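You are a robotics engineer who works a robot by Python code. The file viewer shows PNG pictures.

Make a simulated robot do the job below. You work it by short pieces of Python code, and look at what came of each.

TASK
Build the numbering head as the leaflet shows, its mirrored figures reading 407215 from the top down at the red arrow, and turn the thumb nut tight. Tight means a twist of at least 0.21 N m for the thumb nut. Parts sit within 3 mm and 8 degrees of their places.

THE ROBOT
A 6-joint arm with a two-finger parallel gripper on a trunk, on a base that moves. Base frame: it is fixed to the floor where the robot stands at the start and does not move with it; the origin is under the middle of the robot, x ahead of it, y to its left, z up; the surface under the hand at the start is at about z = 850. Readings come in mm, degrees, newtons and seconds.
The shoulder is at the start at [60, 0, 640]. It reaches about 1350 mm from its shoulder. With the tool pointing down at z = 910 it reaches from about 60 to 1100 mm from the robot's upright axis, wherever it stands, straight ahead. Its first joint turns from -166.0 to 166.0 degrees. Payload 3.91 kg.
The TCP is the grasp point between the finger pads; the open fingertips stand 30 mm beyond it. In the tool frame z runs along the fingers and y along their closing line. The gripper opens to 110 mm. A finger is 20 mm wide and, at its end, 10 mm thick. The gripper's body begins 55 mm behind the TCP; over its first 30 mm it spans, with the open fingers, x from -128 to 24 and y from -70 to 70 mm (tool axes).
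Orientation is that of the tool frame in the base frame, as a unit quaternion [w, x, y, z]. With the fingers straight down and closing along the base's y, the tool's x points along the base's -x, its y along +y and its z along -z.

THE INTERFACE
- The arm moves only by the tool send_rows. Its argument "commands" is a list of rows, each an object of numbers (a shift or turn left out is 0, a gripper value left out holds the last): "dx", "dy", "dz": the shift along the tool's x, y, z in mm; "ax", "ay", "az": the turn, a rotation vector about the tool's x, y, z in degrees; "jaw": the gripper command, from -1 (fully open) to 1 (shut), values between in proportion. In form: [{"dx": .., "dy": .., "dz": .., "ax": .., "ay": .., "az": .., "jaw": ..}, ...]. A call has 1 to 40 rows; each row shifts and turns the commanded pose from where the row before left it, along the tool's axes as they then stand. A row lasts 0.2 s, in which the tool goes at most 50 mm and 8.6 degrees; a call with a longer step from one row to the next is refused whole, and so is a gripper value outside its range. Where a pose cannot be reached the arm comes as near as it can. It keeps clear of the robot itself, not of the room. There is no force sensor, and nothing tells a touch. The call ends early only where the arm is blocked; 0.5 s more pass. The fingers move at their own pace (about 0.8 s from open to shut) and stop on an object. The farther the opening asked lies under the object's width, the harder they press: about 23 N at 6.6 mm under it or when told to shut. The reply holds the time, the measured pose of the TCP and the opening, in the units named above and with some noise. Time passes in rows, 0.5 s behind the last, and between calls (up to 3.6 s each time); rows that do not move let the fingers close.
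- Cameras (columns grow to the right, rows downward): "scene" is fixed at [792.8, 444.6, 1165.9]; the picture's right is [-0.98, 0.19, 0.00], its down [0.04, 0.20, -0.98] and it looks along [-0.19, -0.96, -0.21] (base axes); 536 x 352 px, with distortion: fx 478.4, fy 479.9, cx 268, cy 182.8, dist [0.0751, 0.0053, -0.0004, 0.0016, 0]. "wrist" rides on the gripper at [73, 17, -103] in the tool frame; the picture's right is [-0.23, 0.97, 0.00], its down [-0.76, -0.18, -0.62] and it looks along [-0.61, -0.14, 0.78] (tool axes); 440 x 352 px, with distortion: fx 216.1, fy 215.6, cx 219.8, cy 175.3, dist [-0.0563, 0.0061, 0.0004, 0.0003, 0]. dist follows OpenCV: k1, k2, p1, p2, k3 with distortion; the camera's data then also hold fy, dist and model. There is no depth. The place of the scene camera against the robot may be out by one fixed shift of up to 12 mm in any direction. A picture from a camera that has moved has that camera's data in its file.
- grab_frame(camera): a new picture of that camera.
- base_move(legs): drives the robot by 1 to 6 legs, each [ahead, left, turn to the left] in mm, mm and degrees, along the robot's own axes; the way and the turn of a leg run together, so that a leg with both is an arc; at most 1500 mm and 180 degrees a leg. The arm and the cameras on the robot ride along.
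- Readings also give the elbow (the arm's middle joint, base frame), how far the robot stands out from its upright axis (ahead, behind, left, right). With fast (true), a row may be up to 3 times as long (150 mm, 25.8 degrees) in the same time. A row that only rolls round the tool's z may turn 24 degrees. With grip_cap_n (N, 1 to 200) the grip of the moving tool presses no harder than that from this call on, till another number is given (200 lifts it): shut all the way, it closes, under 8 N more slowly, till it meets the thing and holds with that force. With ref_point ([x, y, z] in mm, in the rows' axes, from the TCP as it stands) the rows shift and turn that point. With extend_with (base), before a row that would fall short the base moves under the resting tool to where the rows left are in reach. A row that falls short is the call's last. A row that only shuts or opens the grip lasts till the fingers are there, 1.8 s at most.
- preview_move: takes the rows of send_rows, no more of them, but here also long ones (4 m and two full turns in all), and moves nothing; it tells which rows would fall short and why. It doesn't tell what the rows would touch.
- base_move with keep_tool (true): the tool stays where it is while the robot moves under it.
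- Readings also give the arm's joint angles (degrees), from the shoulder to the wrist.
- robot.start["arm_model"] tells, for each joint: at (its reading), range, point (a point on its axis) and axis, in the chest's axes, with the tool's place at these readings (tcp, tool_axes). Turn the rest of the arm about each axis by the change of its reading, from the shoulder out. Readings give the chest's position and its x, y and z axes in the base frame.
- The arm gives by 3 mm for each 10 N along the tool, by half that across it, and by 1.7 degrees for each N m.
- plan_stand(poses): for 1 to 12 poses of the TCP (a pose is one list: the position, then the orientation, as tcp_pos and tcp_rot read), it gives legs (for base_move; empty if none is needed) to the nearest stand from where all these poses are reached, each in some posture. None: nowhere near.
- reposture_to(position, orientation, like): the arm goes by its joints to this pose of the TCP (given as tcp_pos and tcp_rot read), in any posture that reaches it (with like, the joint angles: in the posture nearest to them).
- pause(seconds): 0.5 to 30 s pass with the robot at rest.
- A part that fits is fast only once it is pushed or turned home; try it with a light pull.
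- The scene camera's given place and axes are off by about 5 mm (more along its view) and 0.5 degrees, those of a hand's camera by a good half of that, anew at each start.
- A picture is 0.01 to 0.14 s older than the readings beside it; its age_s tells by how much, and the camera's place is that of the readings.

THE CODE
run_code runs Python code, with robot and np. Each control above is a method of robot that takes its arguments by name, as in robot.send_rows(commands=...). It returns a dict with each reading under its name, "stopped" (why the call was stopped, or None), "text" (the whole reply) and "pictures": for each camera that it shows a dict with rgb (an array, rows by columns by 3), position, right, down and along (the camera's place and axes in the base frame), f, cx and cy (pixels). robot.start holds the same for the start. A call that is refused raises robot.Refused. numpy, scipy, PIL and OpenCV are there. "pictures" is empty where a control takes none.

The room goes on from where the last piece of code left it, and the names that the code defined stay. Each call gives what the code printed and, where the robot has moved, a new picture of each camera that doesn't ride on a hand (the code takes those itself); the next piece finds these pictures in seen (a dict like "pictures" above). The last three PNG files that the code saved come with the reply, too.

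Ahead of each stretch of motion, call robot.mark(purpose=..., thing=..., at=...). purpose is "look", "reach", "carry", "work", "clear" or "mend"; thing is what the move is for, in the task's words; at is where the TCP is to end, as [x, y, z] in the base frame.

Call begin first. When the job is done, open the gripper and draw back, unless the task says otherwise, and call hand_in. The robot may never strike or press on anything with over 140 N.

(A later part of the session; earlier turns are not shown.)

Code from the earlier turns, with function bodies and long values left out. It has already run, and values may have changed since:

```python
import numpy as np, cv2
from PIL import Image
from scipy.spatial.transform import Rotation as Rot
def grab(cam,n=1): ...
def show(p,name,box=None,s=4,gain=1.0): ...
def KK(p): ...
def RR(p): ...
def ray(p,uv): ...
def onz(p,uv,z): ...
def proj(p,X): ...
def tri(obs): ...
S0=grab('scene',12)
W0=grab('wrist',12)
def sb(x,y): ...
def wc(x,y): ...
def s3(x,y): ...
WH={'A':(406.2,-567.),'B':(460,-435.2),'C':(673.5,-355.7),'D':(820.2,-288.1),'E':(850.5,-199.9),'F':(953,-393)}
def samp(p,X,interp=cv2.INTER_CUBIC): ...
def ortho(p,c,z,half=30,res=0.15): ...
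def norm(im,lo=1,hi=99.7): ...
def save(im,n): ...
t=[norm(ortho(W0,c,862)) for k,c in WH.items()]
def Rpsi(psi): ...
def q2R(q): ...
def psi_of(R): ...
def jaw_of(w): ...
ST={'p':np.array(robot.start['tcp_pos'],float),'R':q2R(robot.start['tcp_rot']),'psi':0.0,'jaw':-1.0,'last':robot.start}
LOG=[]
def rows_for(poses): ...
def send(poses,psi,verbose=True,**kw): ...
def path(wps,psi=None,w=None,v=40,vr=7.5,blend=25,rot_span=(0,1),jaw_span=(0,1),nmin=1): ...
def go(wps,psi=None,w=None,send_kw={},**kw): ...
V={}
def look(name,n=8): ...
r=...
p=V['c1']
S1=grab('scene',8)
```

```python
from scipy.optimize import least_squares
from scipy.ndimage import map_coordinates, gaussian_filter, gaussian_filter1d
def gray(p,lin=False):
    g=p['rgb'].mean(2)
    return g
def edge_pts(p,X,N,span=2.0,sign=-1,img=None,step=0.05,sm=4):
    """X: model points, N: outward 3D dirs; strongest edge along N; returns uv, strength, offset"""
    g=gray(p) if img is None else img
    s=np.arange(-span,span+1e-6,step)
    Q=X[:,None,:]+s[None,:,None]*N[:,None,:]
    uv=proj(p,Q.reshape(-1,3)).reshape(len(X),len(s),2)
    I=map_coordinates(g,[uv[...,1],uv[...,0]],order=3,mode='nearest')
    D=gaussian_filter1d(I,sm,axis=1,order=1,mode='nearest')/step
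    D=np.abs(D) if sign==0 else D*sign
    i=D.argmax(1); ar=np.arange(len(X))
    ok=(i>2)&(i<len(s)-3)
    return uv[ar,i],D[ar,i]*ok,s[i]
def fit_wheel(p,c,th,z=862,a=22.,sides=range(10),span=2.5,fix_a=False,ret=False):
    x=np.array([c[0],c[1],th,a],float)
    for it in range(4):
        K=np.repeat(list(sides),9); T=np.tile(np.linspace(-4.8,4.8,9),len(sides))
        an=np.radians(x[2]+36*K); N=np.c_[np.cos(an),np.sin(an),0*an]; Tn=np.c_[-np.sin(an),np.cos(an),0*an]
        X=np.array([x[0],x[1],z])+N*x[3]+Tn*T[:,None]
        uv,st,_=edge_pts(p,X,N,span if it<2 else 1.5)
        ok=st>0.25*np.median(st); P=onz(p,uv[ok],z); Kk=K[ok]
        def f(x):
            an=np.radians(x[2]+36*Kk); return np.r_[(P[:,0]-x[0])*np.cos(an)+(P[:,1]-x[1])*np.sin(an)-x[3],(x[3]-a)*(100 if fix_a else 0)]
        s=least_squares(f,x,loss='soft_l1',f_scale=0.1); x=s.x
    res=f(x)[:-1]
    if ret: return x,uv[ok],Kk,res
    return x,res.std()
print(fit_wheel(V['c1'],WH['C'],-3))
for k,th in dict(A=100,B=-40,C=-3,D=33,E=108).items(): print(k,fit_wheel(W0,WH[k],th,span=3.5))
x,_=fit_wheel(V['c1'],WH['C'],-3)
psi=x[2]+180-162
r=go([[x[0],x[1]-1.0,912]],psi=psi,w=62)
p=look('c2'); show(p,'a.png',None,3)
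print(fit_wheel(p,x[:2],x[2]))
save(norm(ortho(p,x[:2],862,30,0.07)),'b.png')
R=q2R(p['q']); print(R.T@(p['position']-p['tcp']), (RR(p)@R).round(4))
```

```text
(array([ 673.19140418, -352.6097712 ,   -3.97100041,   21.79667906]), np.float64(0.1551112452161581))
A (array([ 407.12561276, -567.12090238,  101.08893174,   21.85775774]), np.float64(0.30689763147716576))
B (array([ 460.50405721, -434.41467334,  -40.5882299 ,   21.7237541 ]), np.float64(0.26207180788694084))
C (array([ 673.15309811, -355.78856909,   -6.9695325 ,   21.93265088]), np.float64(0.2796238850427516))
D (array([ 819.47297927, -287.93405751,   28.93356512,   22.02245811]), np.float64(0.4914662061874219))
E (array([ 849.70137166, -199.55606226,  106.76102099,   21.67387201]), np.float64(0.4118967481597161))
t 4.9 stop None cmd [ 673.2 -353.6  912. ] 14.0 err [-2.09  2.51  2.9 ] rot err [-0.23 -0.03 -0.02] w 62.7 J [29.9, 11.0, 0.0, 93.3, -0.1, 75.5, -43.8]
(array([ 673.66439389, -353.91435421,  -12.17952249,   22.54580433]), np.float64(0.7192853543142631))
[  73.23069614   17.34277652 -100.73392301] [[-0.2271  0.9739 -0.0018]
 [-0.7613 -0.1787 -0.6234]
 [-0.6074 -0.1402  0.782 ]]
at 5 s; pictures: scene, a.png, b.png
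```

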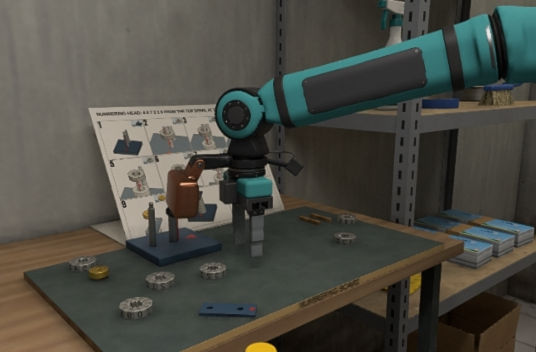

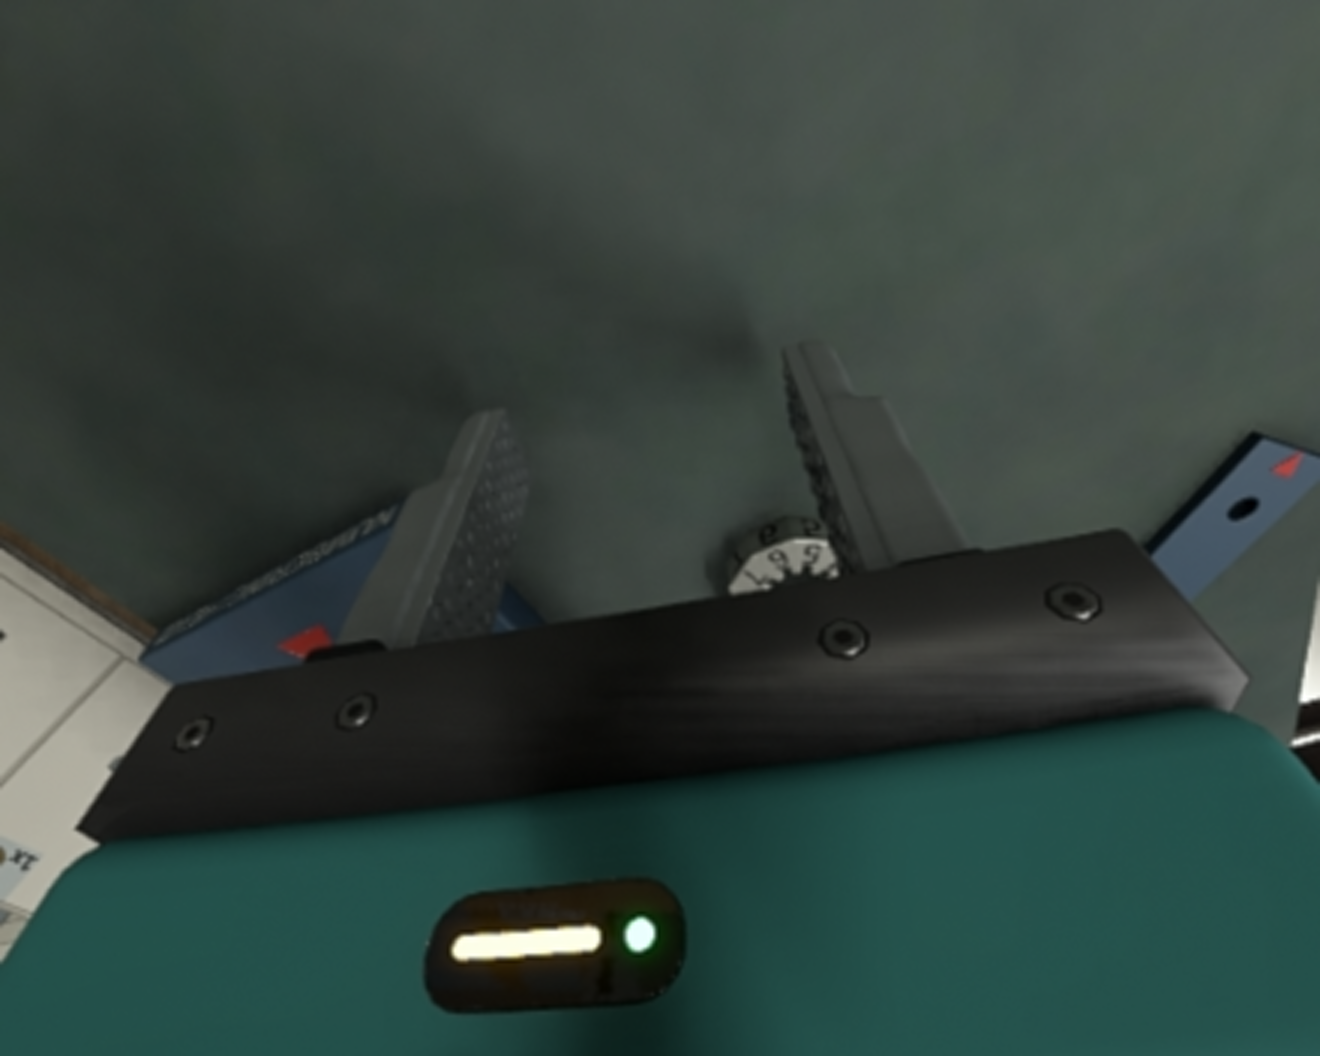

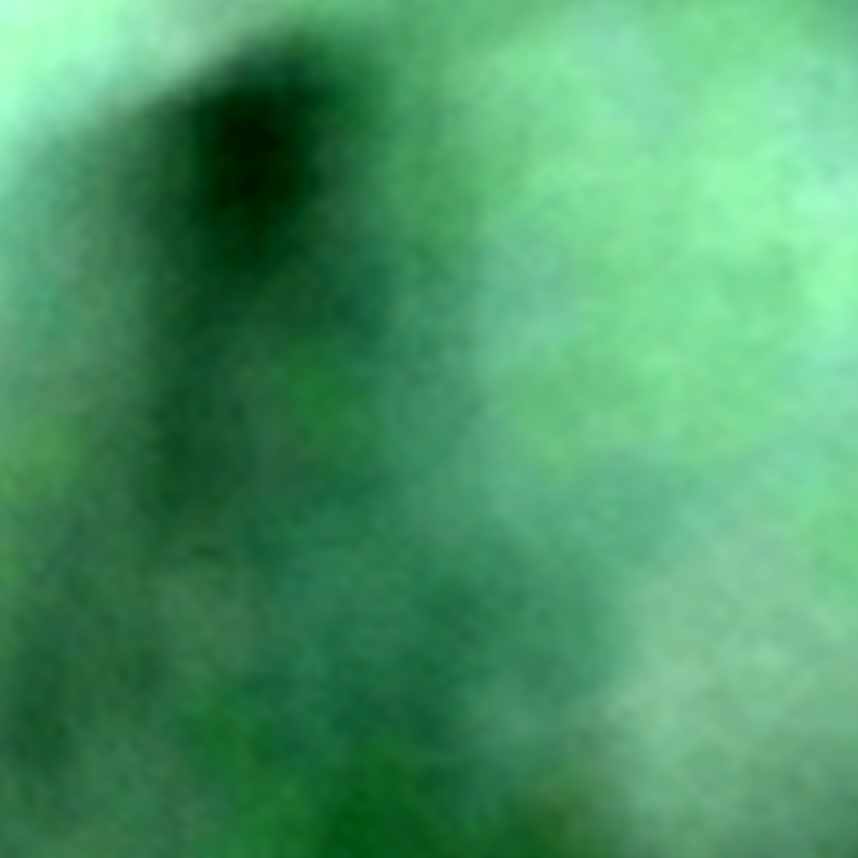

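```python
S2=grab('scene',8); show(S2,'a.png',(50,180,370,330),5,1.5)
d=np.abs(S2['rgb']-S0['rgb']*S2['rgb'][300:,:100].mean()/S0['rgb'][300:,:100].mean()).mean(2)
show(np.dstack([d]*3)*4,'b.png',(50,180,370,330),5)
print(onz(S2,(212.5,267),862))
p=V['c2']; c=onz(p,(795/3,590/3),862); print(c)
save(norm(ortho(p,c,862,35,0.08)),'c.png')
```

```text
[ 736.62825429 -316.07734372  862.        ]
[ 744.69521377 -304.90385478  862.        ]
at 5 s; pictures: a.png, b.png, c.png
```

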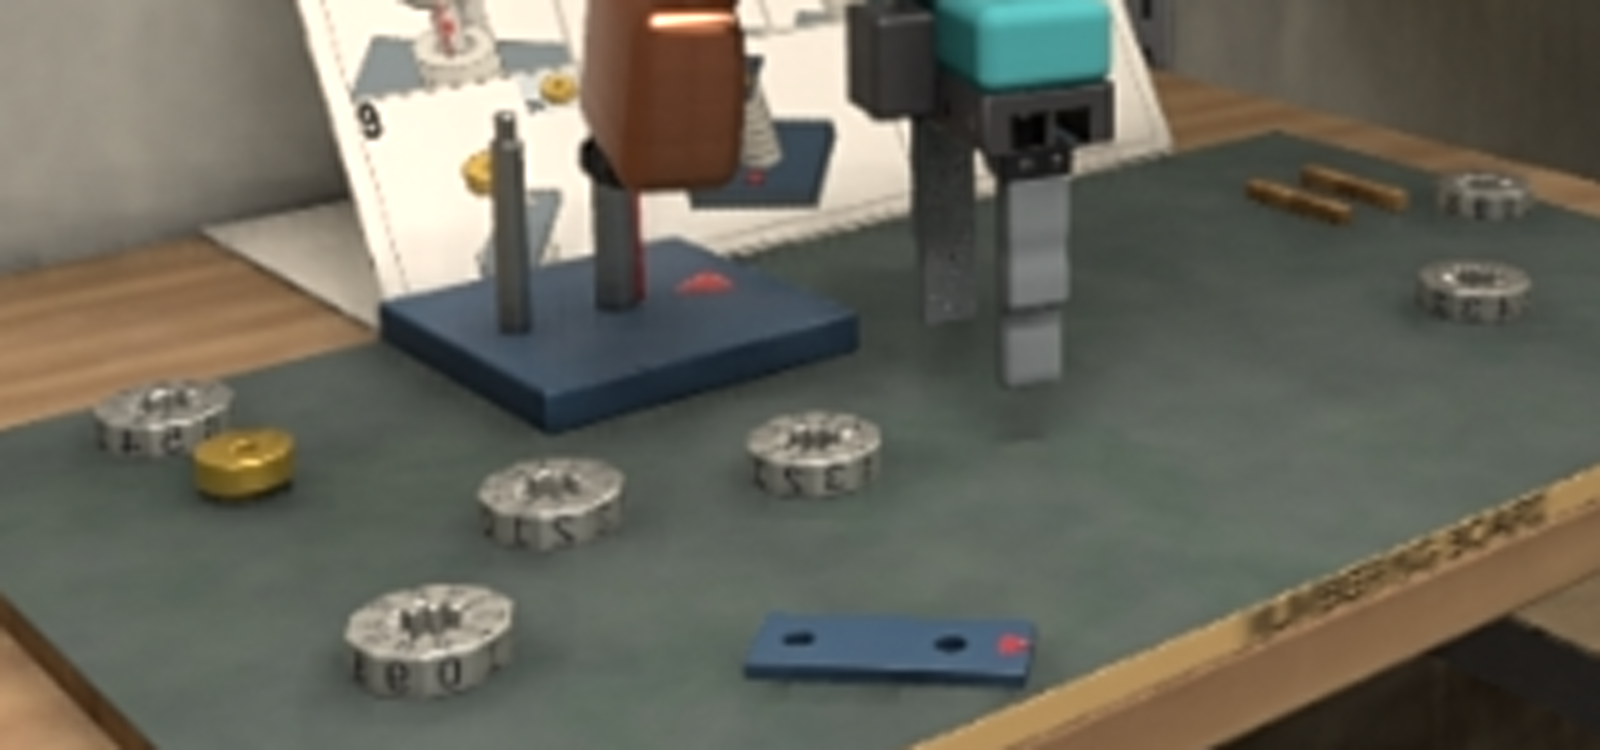

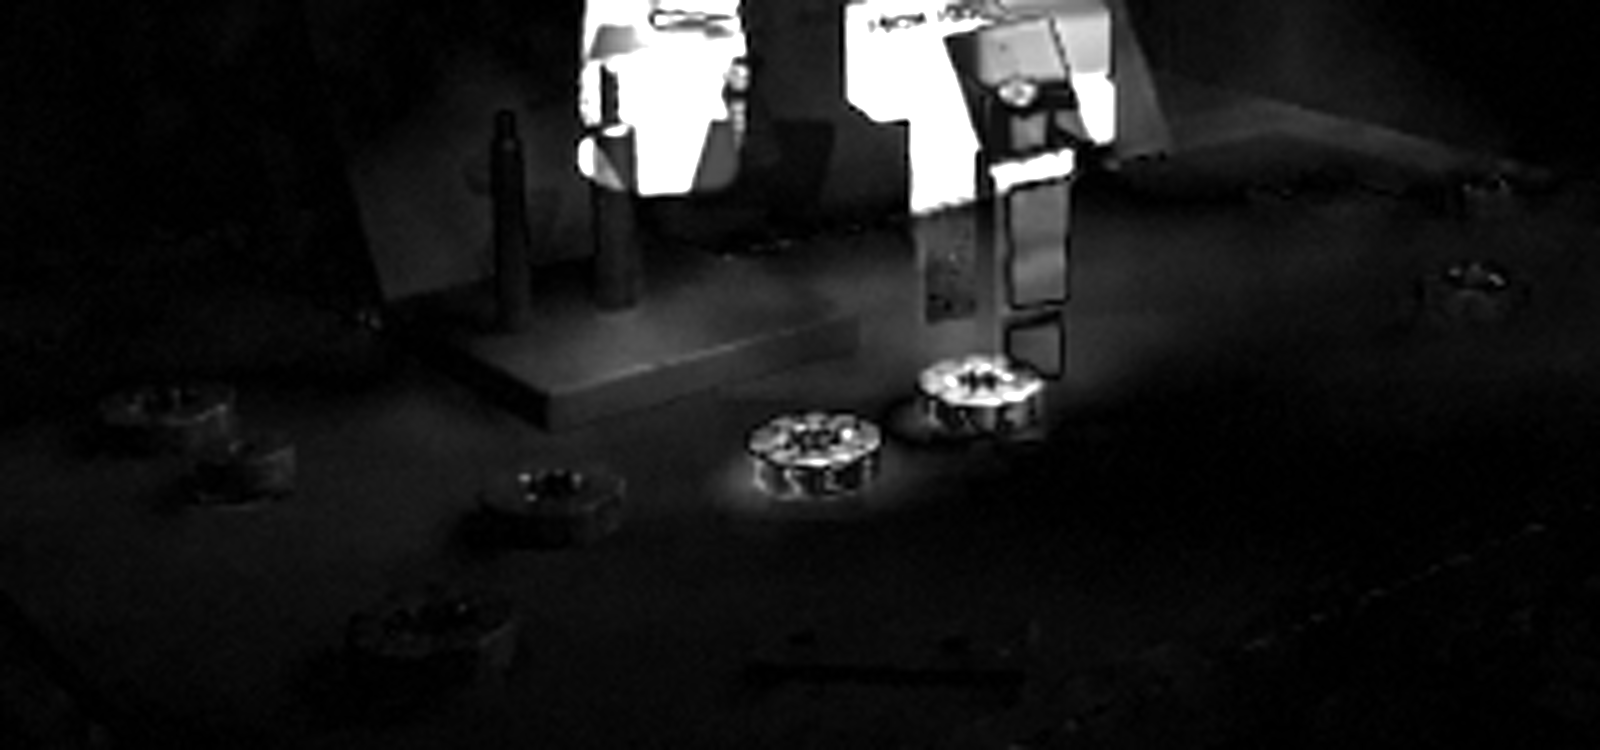

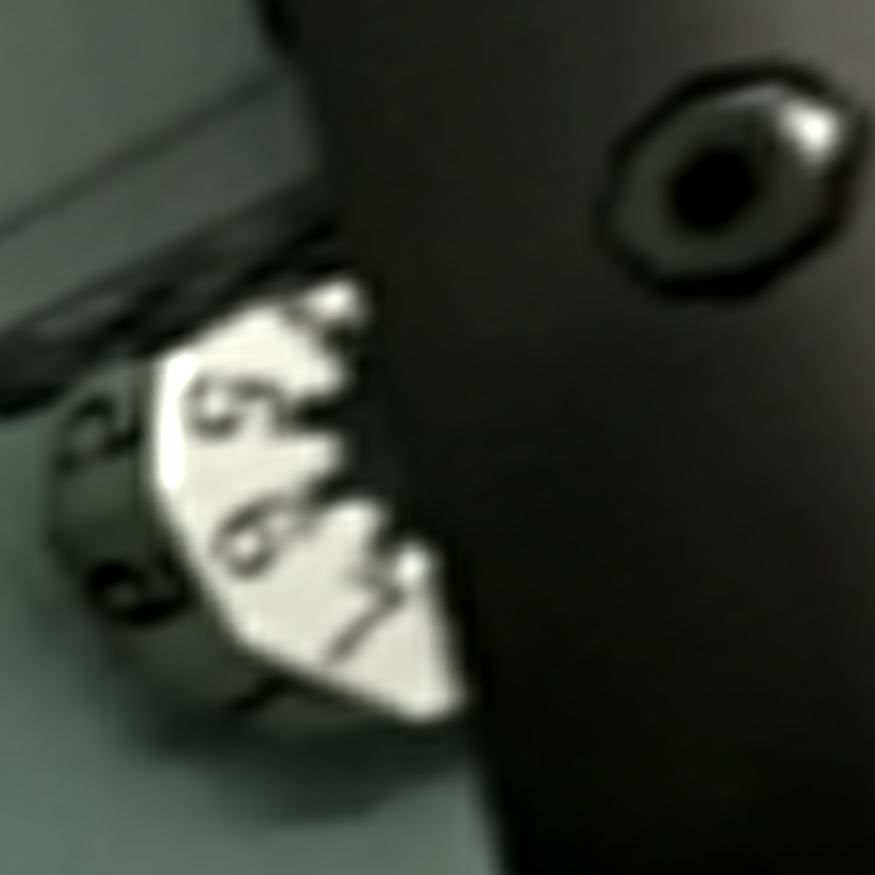

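```python
x,e=fit_wheel(V['c2'],(744,-303),-3,sides=[5,6,7],fix_a=True,a=21.8); print(x,e)
robot.mark(purpose='reach',thing='first figure wheel (5), at its new place',at=[744,-304,883])
r=go([[743,-305,910]],psi=15,w=62,v=30)
p=look('c3'); show(p,'a.png',None,3)
x,e=fit_wheel(p,x[:2],x[2]);print(x,e)
save(norm(ortho(p,x[:2],862,30,0.07)),'b.png')
R=q2R(p['q']); print(R.T@(p['position']-p['tcp']), (RR(p)@R).round(4))
```

```text
[ 744.19546425 -304.1379981    -5.36932759   21.80000114] 0.26768359823995347
t 6.4 stop None cmd [ 743. -305.  910.] 15 err [-2.  -0.3  3.3] rot err [-0.13  0.1  -0.3 ] w 62.7 J [24.1, 15.0, 0.0, 88.1, -0.2, 76.8, -38.8]
[ 740.34806921 -307.94235034   -4.79611856   22.13204832] 0.10907534196206126
[  73.53055325   15.96214463 -100.6633383 ] [[-2.253e-01  9.743e-01 -1.000e-04]
 [-7.637e-01 -1.766e-01 -6.210e-01]
 [-6.050e-01 -1.399e-01  7.839e-01]]
at 6 s; pictures: scene, a.png, b.png
```

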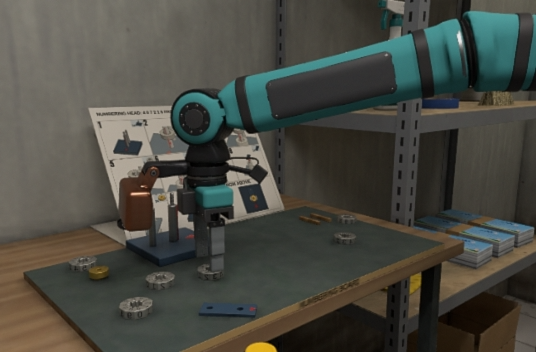

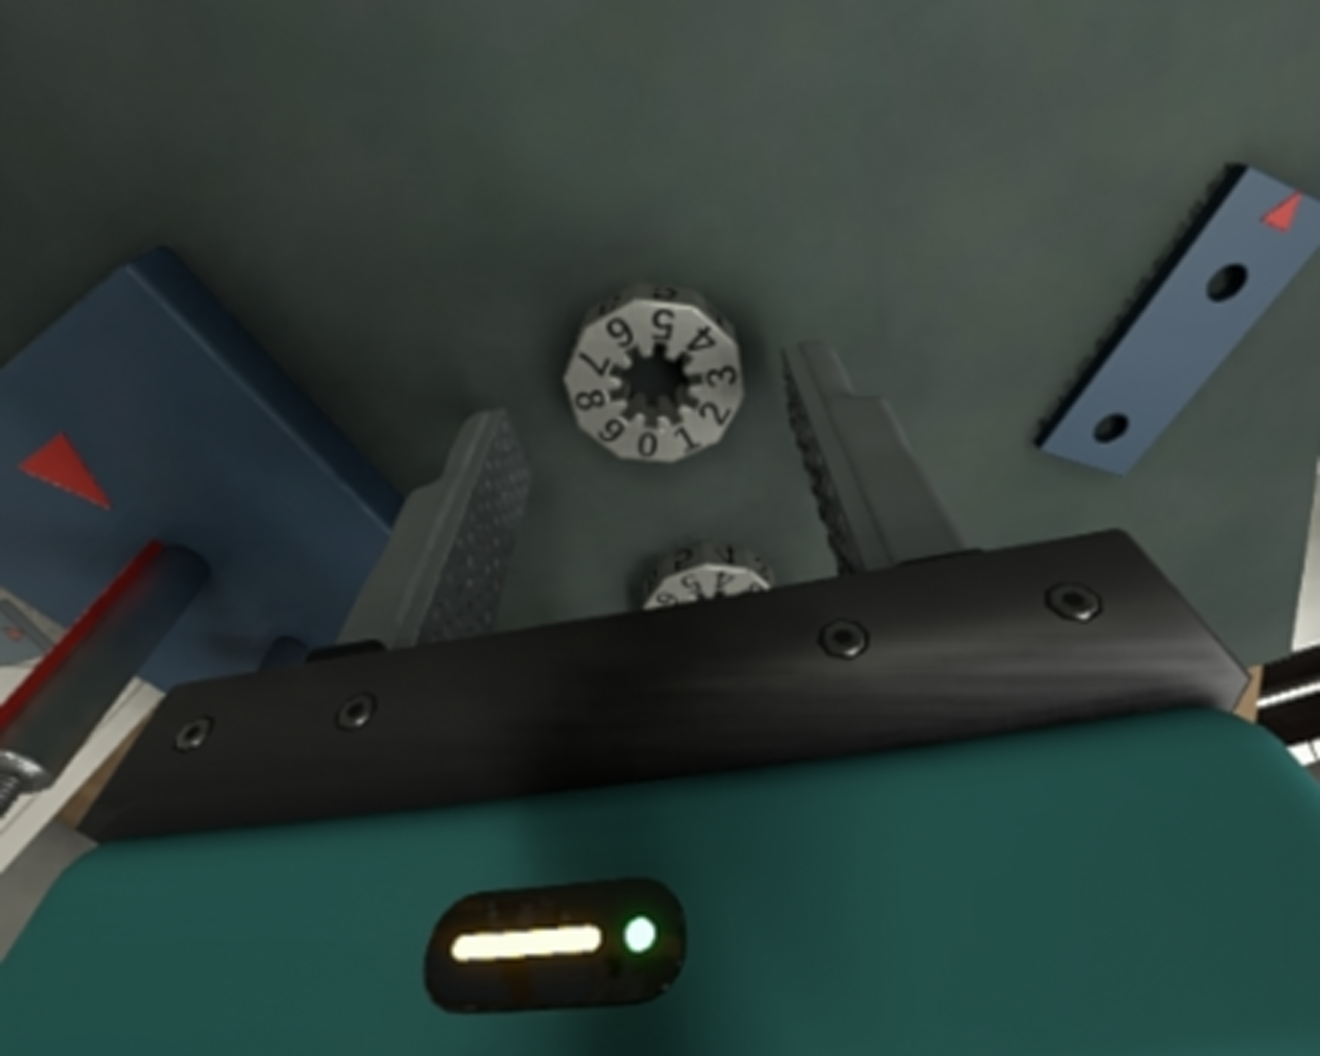

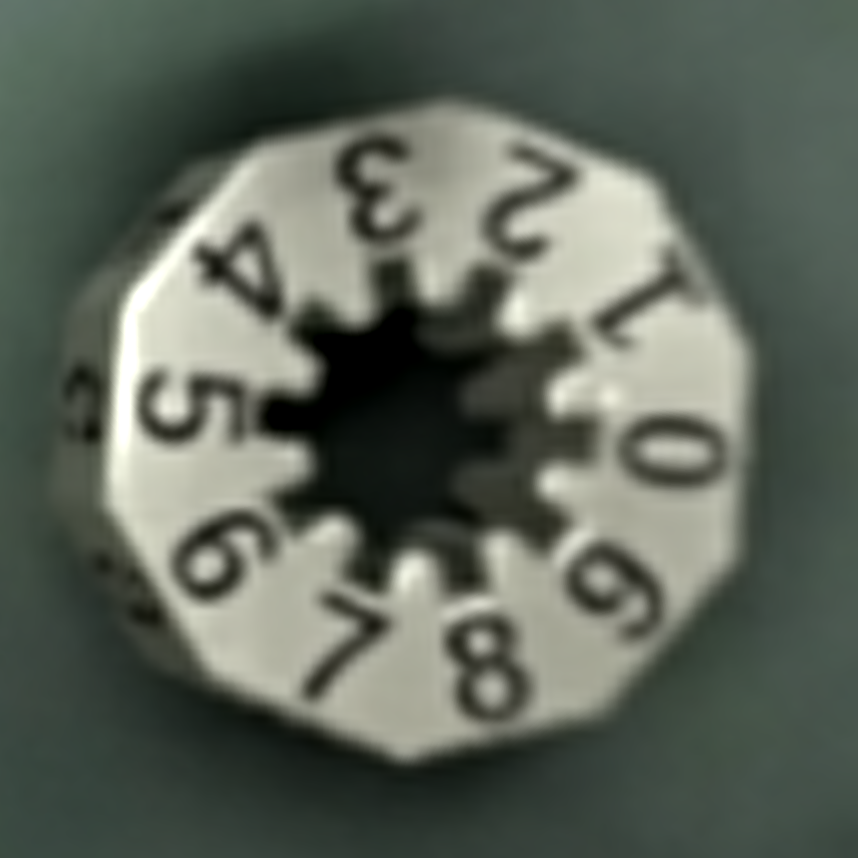

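```python
Rs=[RR(V[k])@q2R(V[k]['q']) for k in V]
Rc0=Rot.from_matrix(np.mean(Rs,0)).as_matrix(); print(Rc0.round(4)); oc0=np.array([73.,17,-103])
def toolcam(p,oc=None,Rc=None):
    q=dict(p); Rc=Rc0 if Rc is None else Rc; q['position']=oc0 if oc is None else oc; q['right'],q['down'],q['along']=Rc; return q
def crop(p,box,s,gain=1,pts=None,lines=None,nrm=False,grid=0):
    im=p['rgb'][box[1]:box[3],box[0]:box[2]].astype(np.float32)
    im=cv2.resize(im,None,fx=s,fy=s,interpolation=cv2.INTER_CUBIC)
    im=norm(im,0.5,99.5) if nrm else im*gain
    im=np.ascontiguousarray(np.clip(im,0,255).astype(np.uint8))
    f=lambda uv:((np.array(uv).reshape(-1,2)-box[:2]+.5)*s-.5)
    if pts is not None:
        for a in f(pts): cv2.circle(im,tuple(np.round(a*16).astype(int).tolist()),24,(255,255,0),-1,cv2.LINE_AA,4)
    for l in (lines or []): cv2.polylines(im,[np.round(f(l)*16).astype(np.int32)],False,(0,255,255),1,cv2.LINE_AA,4)
    return im
def finger_lines(w):
    L=[]
    for s in(-1,1):
        y=s*w/2
        L.append([[10,y,-50],[10,y,30],[-10,y,30],[-10,y,-50]]); L.append([[10,y,30],[10,y+s*10,30],[10,y+s*10,5]])
    out=[]
    for l in L:
        l=np.array(l,float); out.append(np.vstack([np.linspace(l[i],l[i+1],10) for i in range(len(l)-1)]))
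    return out
ims=[]
for k in('w0','c2'):
    p=V[k]; ims.append(crop(p,(100,95,350,225),6,2.0,lines=[proj(toolcam(p),l) for l in finger_lines(p['w'])]))
save(ims[0],'a.png');save(ims[1],'b.png')
```

```text
[[-2.265e-01  9.740e-01 -4.000e-04]
 [-7.621e-01 -1.775e-01 -6.226e-01]
 [-6.065e-01 -1.407e-01  7.825e-01]]
at 6 s; pictures: a.png, b.png
```

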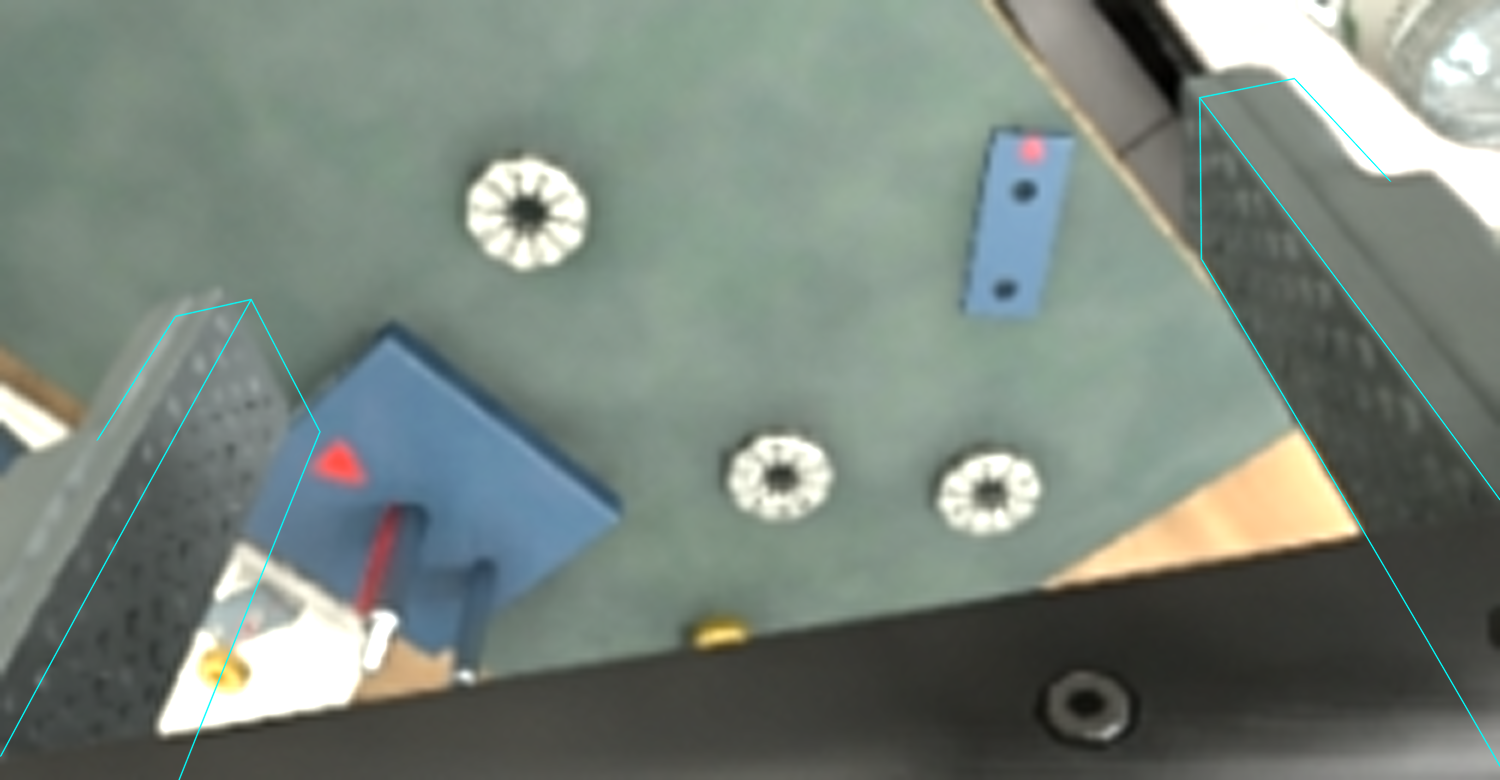

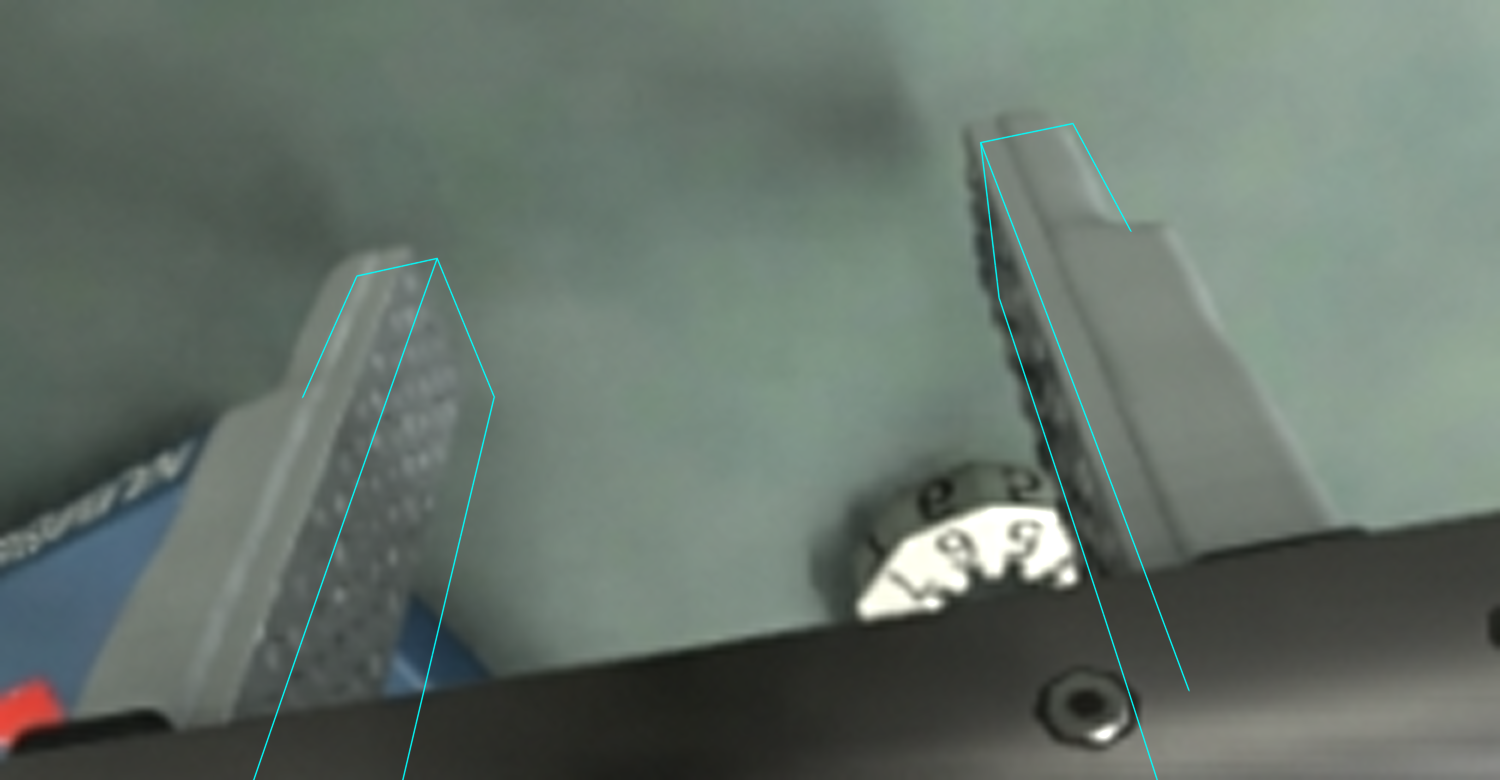

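```python
def cu(x,y,box=(100,95),s=6): return np.array([(x+.5)/s-.5+box[0],(y+.5)/s-.5+box[1]])
FP=[([10,-31.35,30],cu(411,247)),([-10,-31.35,30],cu(462,385)),([10,31.35,30],cu(965,126)),([10,-54.9,30],cu(222,288)),([-10,-54.9,30],cu(290,418)),([10,54.9,30],cu(1183,80)),([-10,54.9,30],cu(1188,238))]
FL=[([-10,-31.35],cu(380,692)),([10,-31.35],cu(228,720)),([10,31.35],cu(1135,570)),([-10,31.35],cu(1085,575)),([-10,-54.9],cu(160,728)),([-10,54.9],cu(1358,530))]
def camfrom(x): return oc0+x[:3],Rc0@Rot.from_rotvec(np.radians(x[3:6])).as_matrix().T
def fres(x):
    oc,Rc=camfrom(x); q=toolcam(W0,oc,Rc); r=[]
    for X,uv in FP: r+=list((proj(q,X)-uv)/0.5)
    for xy,uv in FL:
        d=ray(q,uv)[0]; n=np.cross(d,[0,0,1.]); n/=np.linalg.norm(n); r.append(n@(np.array([*xy,0])-oc)/0.3)
    return np.array(r)
s=least_squares(lambda x:np.r_[fres(x),x[:3]/3,x[3:]/0.3],np.zeros(6)); print(s.x.round(2),fres(s.x).round(1)); print(np.sqrt(np.diag(np.linalg.inv(s.jac.T@s.jac))))
CAL=s.x.copy()
def fixcam(p,cal=None):
    cal=CAL if cal is None else cal
    Rt=RR(p).T@Rc0; Rt=Rot.from_matrix(Rt).as_matrix(); oc,Rc=camfrom(cal)
    q=dict(p); q['Rt']=Rt; q['pt']=p['position']-Rt@oc0
    q['position']=q['pt']+Rt@oc; q['right'],q['down'],q['along']=Rc@Rt.T; return q
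for k,c in(('w0',(673,-356)),('c1',(673,-353)),('c3',(740,-308))):
    q=fixcam(V[k]); print(k,q['pt'].round(1),V[k]['tcp'],V[k]['cmd'].round(1),fit_wheel(q,c,-4))
print(fit_wheel(fixcam(V['c2']),(744,-303),-3,sides=[5,6,7],fix_a=True,a=21.8))
```

```text
[-3.3   0.9   1.42 -0.32  0.04 -0.15] [-0.8 -1.3  2.1  0.2 -0.9 -0.8 -0.9 -0.8  0.4  1.2  0.7 -0.8 -0.2  1.8
  2.5 -0.7 -0.5 -1.9 -0.3  0.7]
[0.44973421 0.42437729 0.51711916 0.14281017 0.21824982 0.15168084]
w0 [ 545.  -250.9 1204.2] [ 546.1 -251.  1204.6] [ 546.1 -251.  1204.6] (array([ 675.48649228, -351.23605505,   -6.5288712 ,   21.79844897]), np.float64(0.2631294012147885))
c1 [ 663.1 -346.9 1009.1] [ 664.8 -346.9 1010.8] [ 665. -349. 1010.] (array([ 675.22479794, -349.40514896,   -3.99720261,   21.64835132]), np.float64(0.15210017622117503))
c3 [ 740.5 -306.4  910.8] [ 741.  -305.3  913.3] [ 743. -305.  910.] (array([ 742.21985487, -305.2271586 ,   -4.8054038 ,   21.89204706]), np.float64(0.10852360927916559))
(array([ 745.57260027, -301.68011824,   -5.5670461 ,   21.799998  ]), np.float64(0.2713012086789563))
at 6 s; pictures: none, as the robot has not moved
```

```python
r=go([[744.5,-303.8,900],[744.5,-303.8,882.7]],psi=13.5,v=12,blend=6)
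p=look('c4',4); q=fixcam(p); print(q['pt'].round(2),psi_of(q['Rt']),fit_wheel(q,(742,-305),-4.8))
show(p,'a.png',(100,60,350,230),5,1.5)
```

```text
t 7.7 stop None cmd [ 744.5 -303.8  882.7] 13.5 err [-2.2  0.3  9.3] rot err [-0.11 -0.01  0.39] w 62.5 J [24.0, 15.5, 0.0, 89.7, 0.0, 74.6, -37.8]
[ 740.75 -303.87  891.74] 13.879785861532554 (array([ 742.61521428, -304.74275937,   -4.5301665 ,   22.37569812]), np.float64(0.1101397470684148))
at 8 s; pictures: scene, a.png
```

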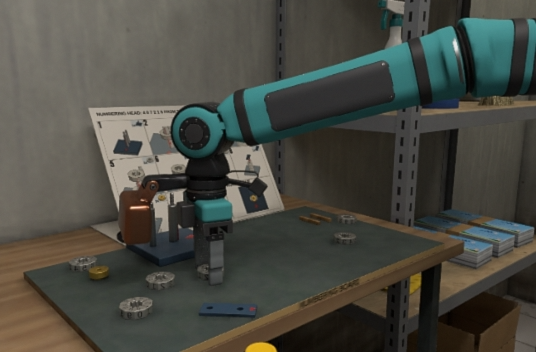

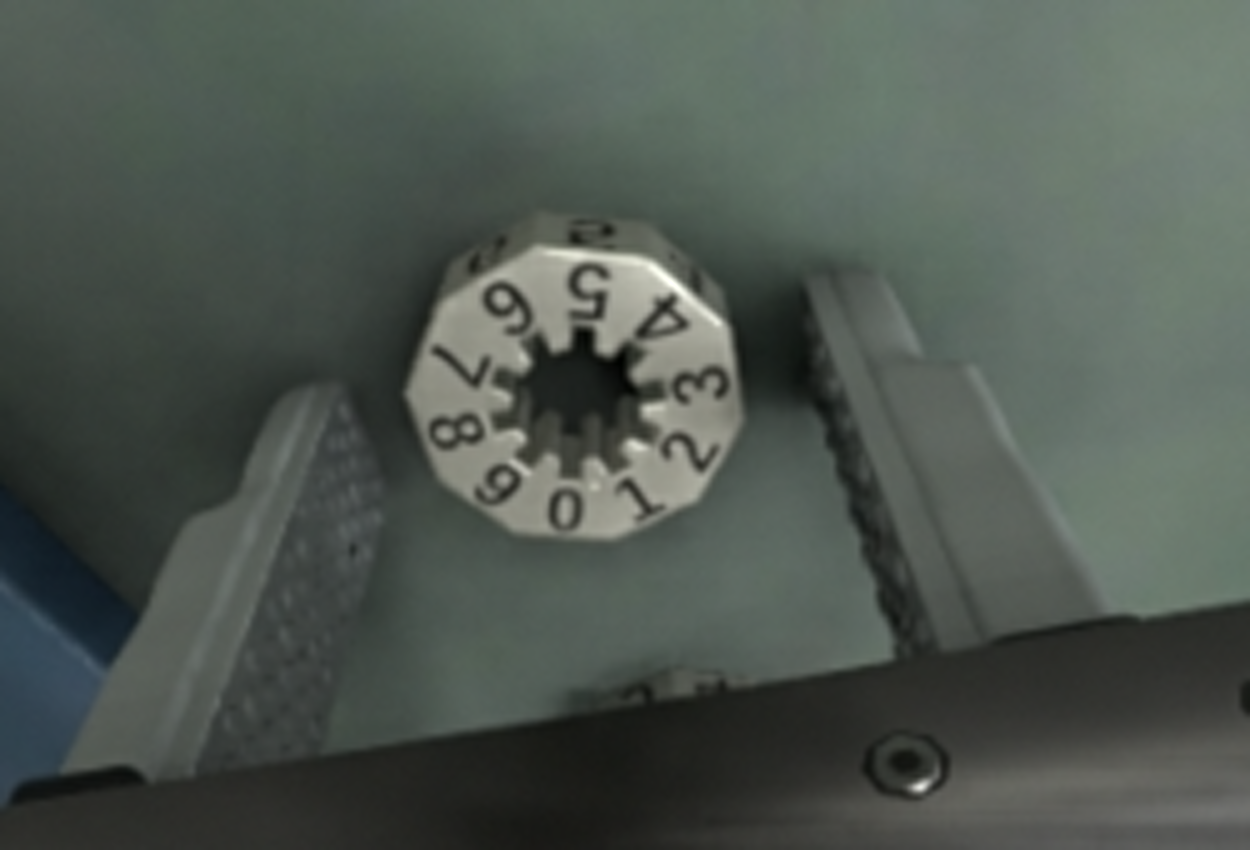

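```python
print(ST['last']['text'])
S3=grab('scene',8)
q=fixcam(V['c4'])
L=[proj(S3,q['pt']+l@q['Rt'].T) for l in finger_lines(62.5)]
save(crop(S3,(100,160,280,300),8,1.6,lines=L),'a.png')
p=grab('wrist',4); q=fixcam(p); print(q['pt'].round(2),psi_of(q['Rt']),fit_wheel(q,(742,-305),-4.8))
print(robot.preview_move(commands=[dict(dz=0.0)])['text'])
```

```text
time_s: 7.7
tcp_pos: [742.3, -303.5, 892.0]
tcp_rot: [0.0, -0.121, 0.993, -0.001]
width: 62.5
joint angles: [24.0, 15.5, 0.0, 89.7, 0.0, 74.6, -37.8]
elbow: [245.6, -81.0, 1200.2]
joints allow a turn about the tool's z of: [210.0, -130.0]
robot x, y, heading: [1.8, -1.4, 0.1]
stands out: [883.0, 305.0, 305.0, 364.0]
chest position: [62.3, -1.4, 639.9]
chest axes: [[1.0, -0.0001, -0.0028], [0.0001, 1.0, 0.0009], [0.0028, -0.0009, 1.0]]
[ 740.75 -303.87  891.74] 13.879785861532554 (array([ 742.61322985, -304.74002246,   -4.483301  ,   22.37620214]), np.float64(0.10775760403536518))
every row is in reach
at 8 s; pictures: scene, a.png
```

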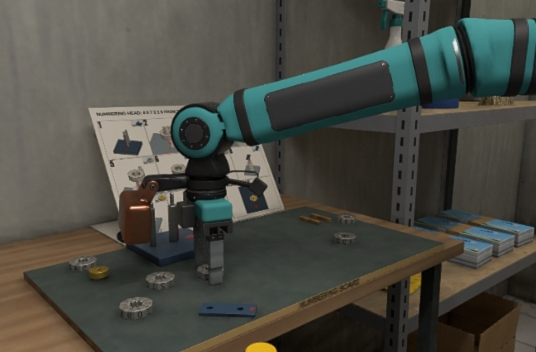

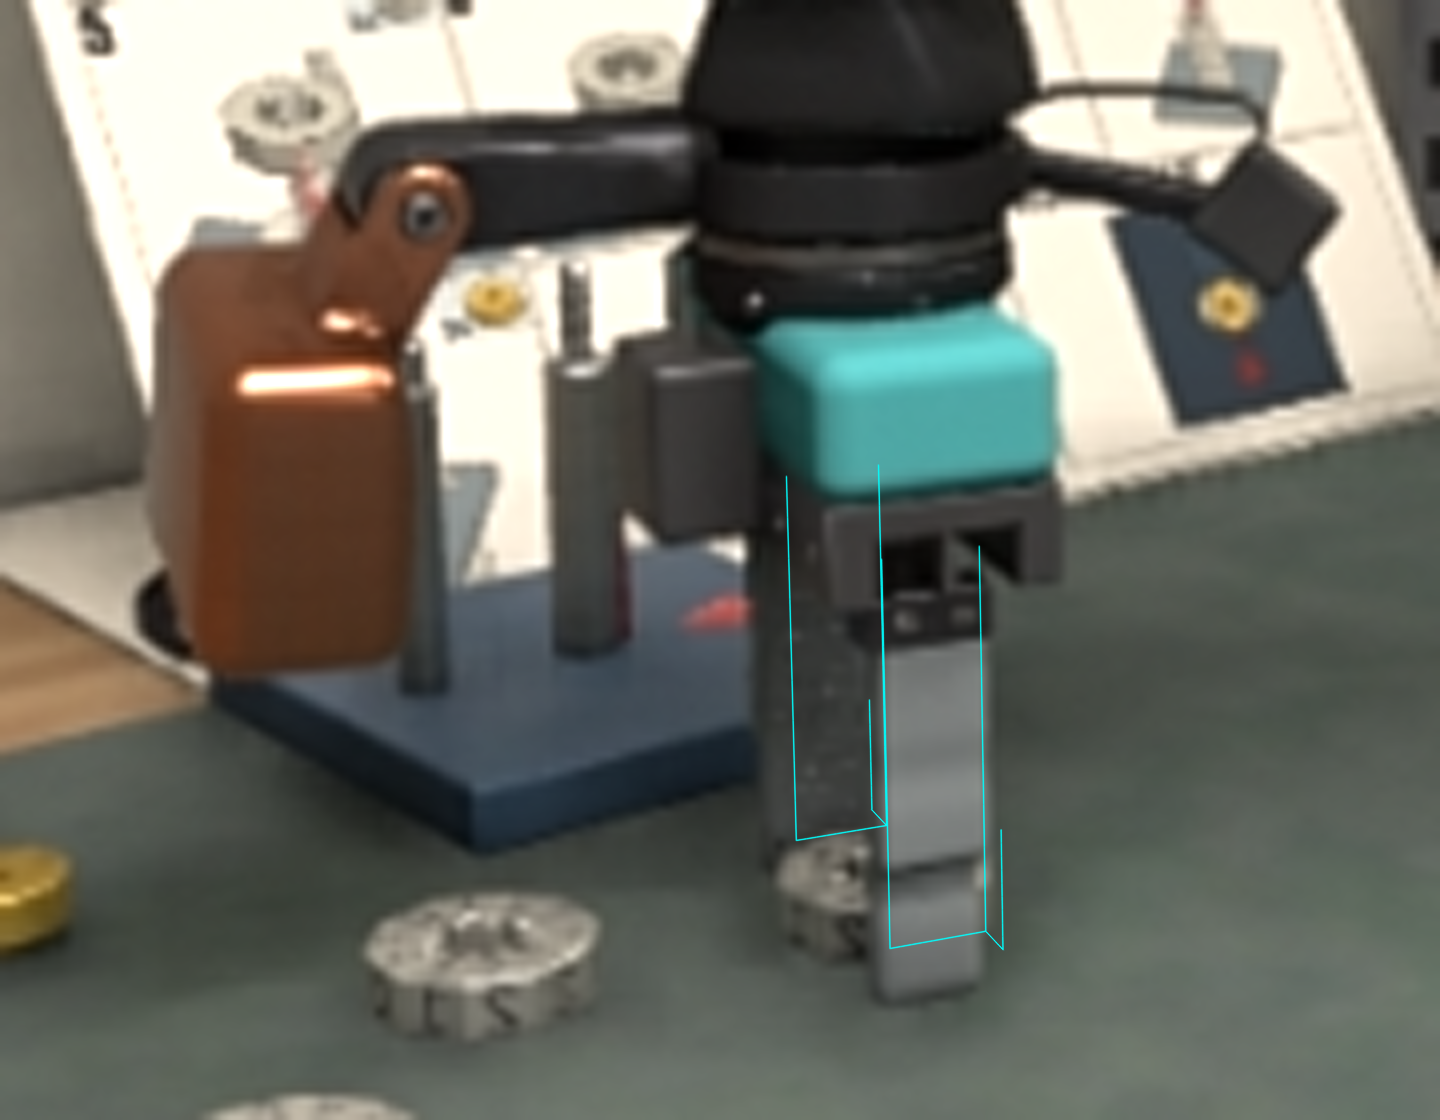

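```python
ZT=872.
for k,c in(('w0',(671,-349)),('c1',(672,-349)),('c3',(738,-305)),('c4',(738,-305))):
    q=fixcam(V[k]); print(k,q['pt'].round(1),fit_wheel(q,c,-4,z=ZT,a=20.5,span=3))
_send=send
def send(poses,psi,verbose=True,**kw):
    r=_send(poses,psi,verbose,**kw); LOG[-1]=LOG[-1]+(r['chest position'],r['chest axes'][2])
    if verbose: print('   chest',r['chest position'],r['chest axes'][2])
    return r
```

```text
w0 [ 545.  -250.9 1204.2] (array([ 670.97989716, -348.58307129,   -6.81491349,   21.30042242]), np.float64(0.26304768675196283))
c1 [ 663.1 -346.9 1009.1] (array([ 671.81855268, -349.23603152,   -3.9674656 ,   20.77197693]), np.float64(0.1448576802887667))
c3 [ 740.5 -306.4  910.8] (array([ 737.35350329, -305.3120542 ,   -4.79926609,   20.43945553]), np.float64(0.1009192322666817))
c4 [ 740.7 -303.9  891.7] (array([ 736.96808848, -304.60968325,   -4.54728694,   20.66486036]), np.float64(0.10103935276964461))
at 8 s; pictures: none, as the robot has not moved
```

```python
poses,psi=path([[743.5,-304,892],[739.5,-304.6,893.5]],psi=13.3,w=52,v=6,blend=2)
r=send(poses,psi)
p=look('c5',4); q=fixcam(p); print(q['pt'].round(2),psi_of(q['Rt']),fit_wheel(q,(737,-305),-4.8,z=ZT,a=20.5))
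show(p,'a.png',(100,60,350,230),5,1.5)
```

```text
t 9.6 stop None cmd [ 739.5 -304.6  893.5] 13.3 err [-1.4  1.3  0.3] rot err [ 0.1   0.13 -0.09] w 52.4 J [24.2, 15.1, 0.0, 89.9, 0.1, 75.0, -37.4]
   chest [63.1, -1.7, 639.7] [0.004, -0.0014, 1.0]
[ 737.54 -305.02  894.52] 13.197491786209042 (array([ 737.50177886, -304.77033777,   -4.90816733,   20.65690583]), np.float64(0.1354910537576698))
at 10 s; pictures: scene, a.png
```

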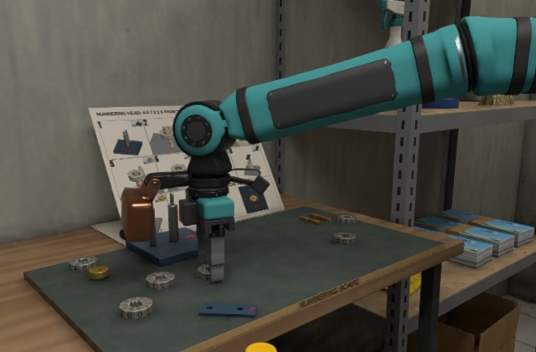

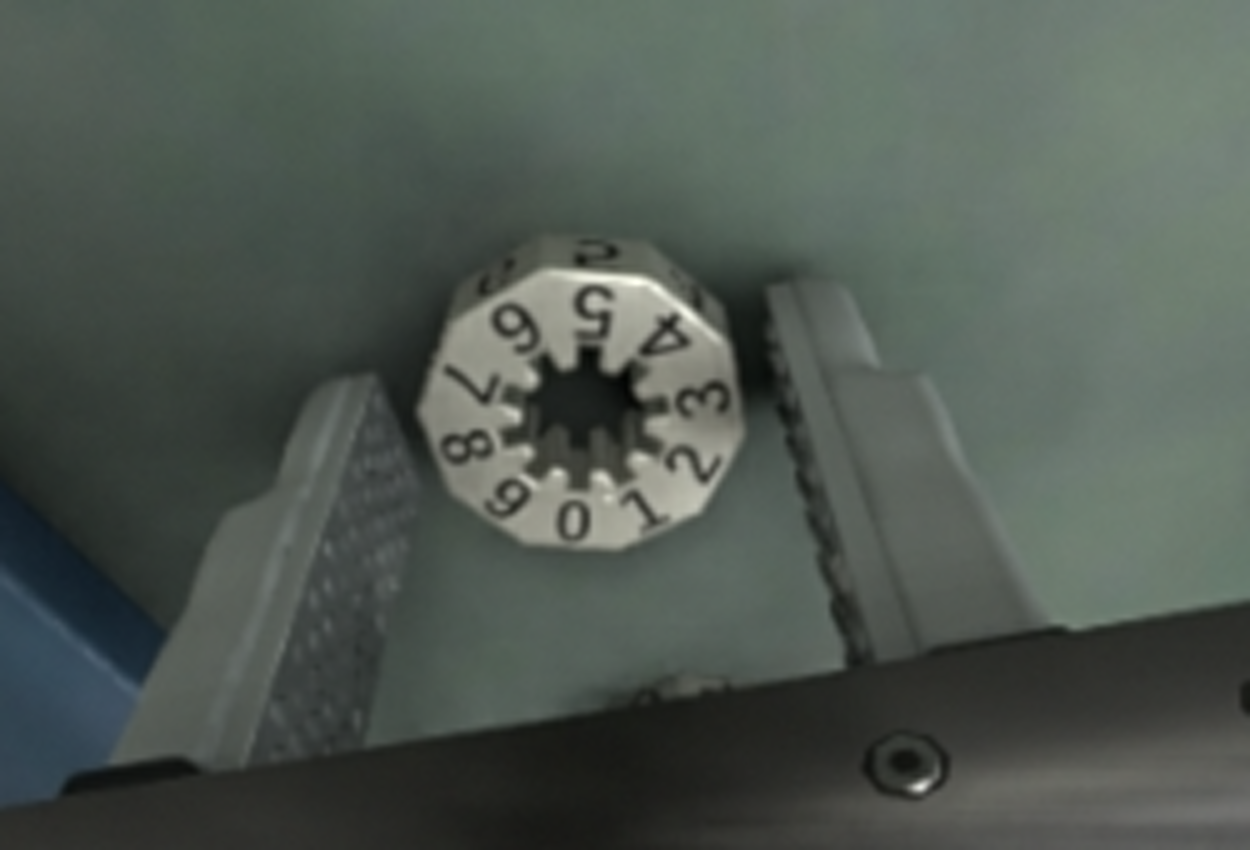

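```python
def grip(w=0,**kw):
    return send([(ST['p'].copy(),ST['R'],jaw_of(w))],ST['psi'],**kw)
r=grip(0)
p=look('c6',6); q=fixcam(p); print(q['pt'].round(2),psi_of(q['Rt']),fit_wheel(q,(737,-305),-4.8,z=ZT,a=20.5))
show(p,'a.png',(100,60,350,230),5,1.5)
```

```text
t 10.1 stop None cmd [ 739.5 -304.6  893.5] 13.3 err [-1.3  1.5  0.2] rot err [ 0.1   0.13 -0.09] w 41.6 J [24.2, 15.1, 0.0, 89.8, 0.1, 75.1, -37.4]
   chest [63.1, -1.7, 639.7] [0.0041, -0.0014, 1.0]
[ 737.6  -304.8   894.42] 13.195177954303867 (array([ 737.6765913 , -304.66608927,   -4.78391409,   20.60379077]), np.float64(0.21843500249827166))
at 10 s; pictures: scene, a.png
```

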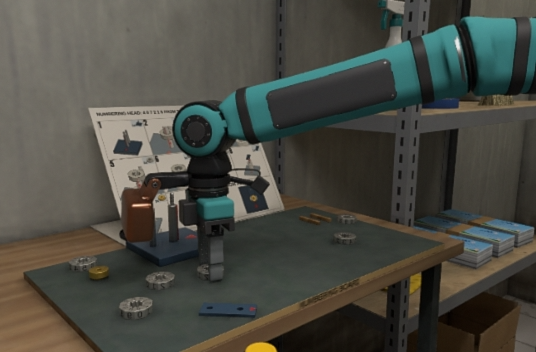

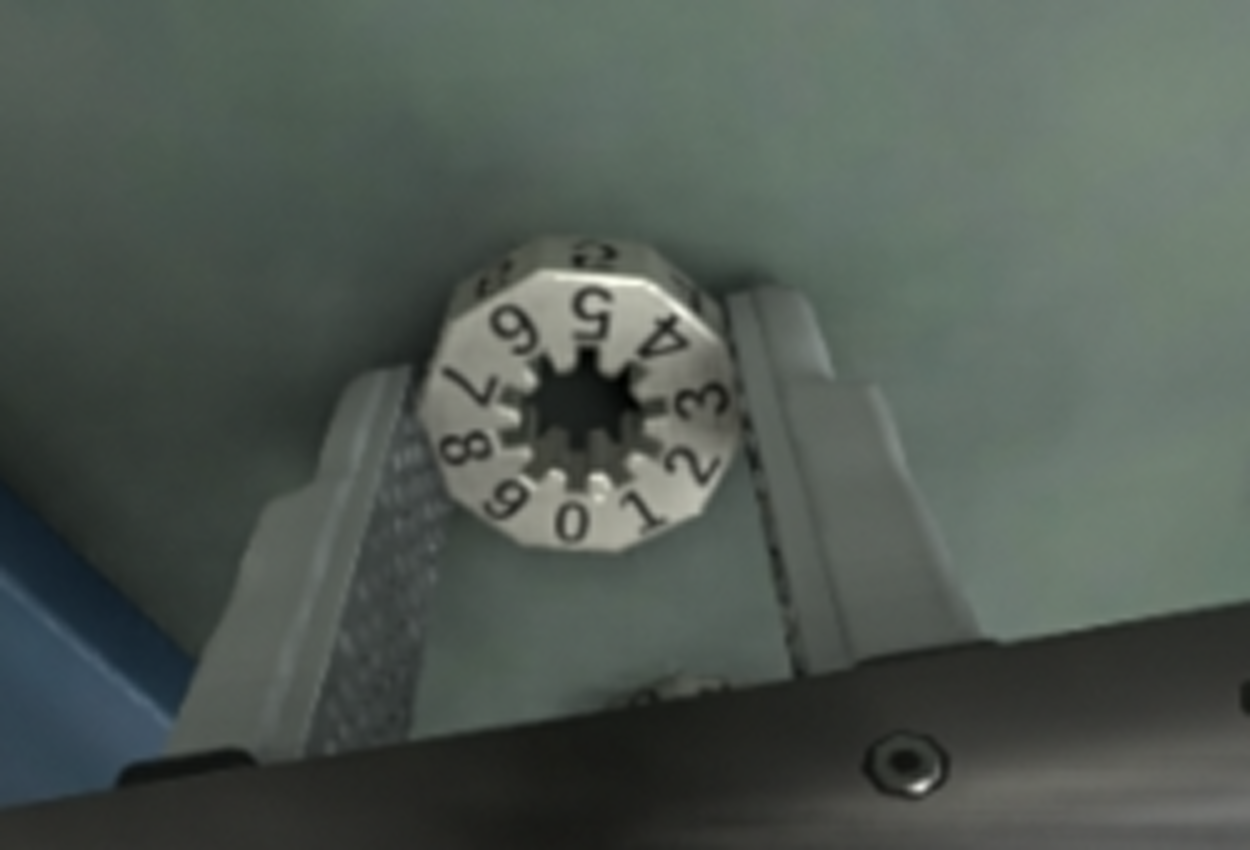

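```python
save(crop(V['c3'],(0,70,150,290),6,1.8),'a.png')
save(crop(V['w0'],(130,140,220,220),14,1.5),'b.png')
save(crop(S0,(120,185,230,270),13,1.6),'c.png')
```

```text
at 10 s; pictures: a.png, b.png, c.png
```

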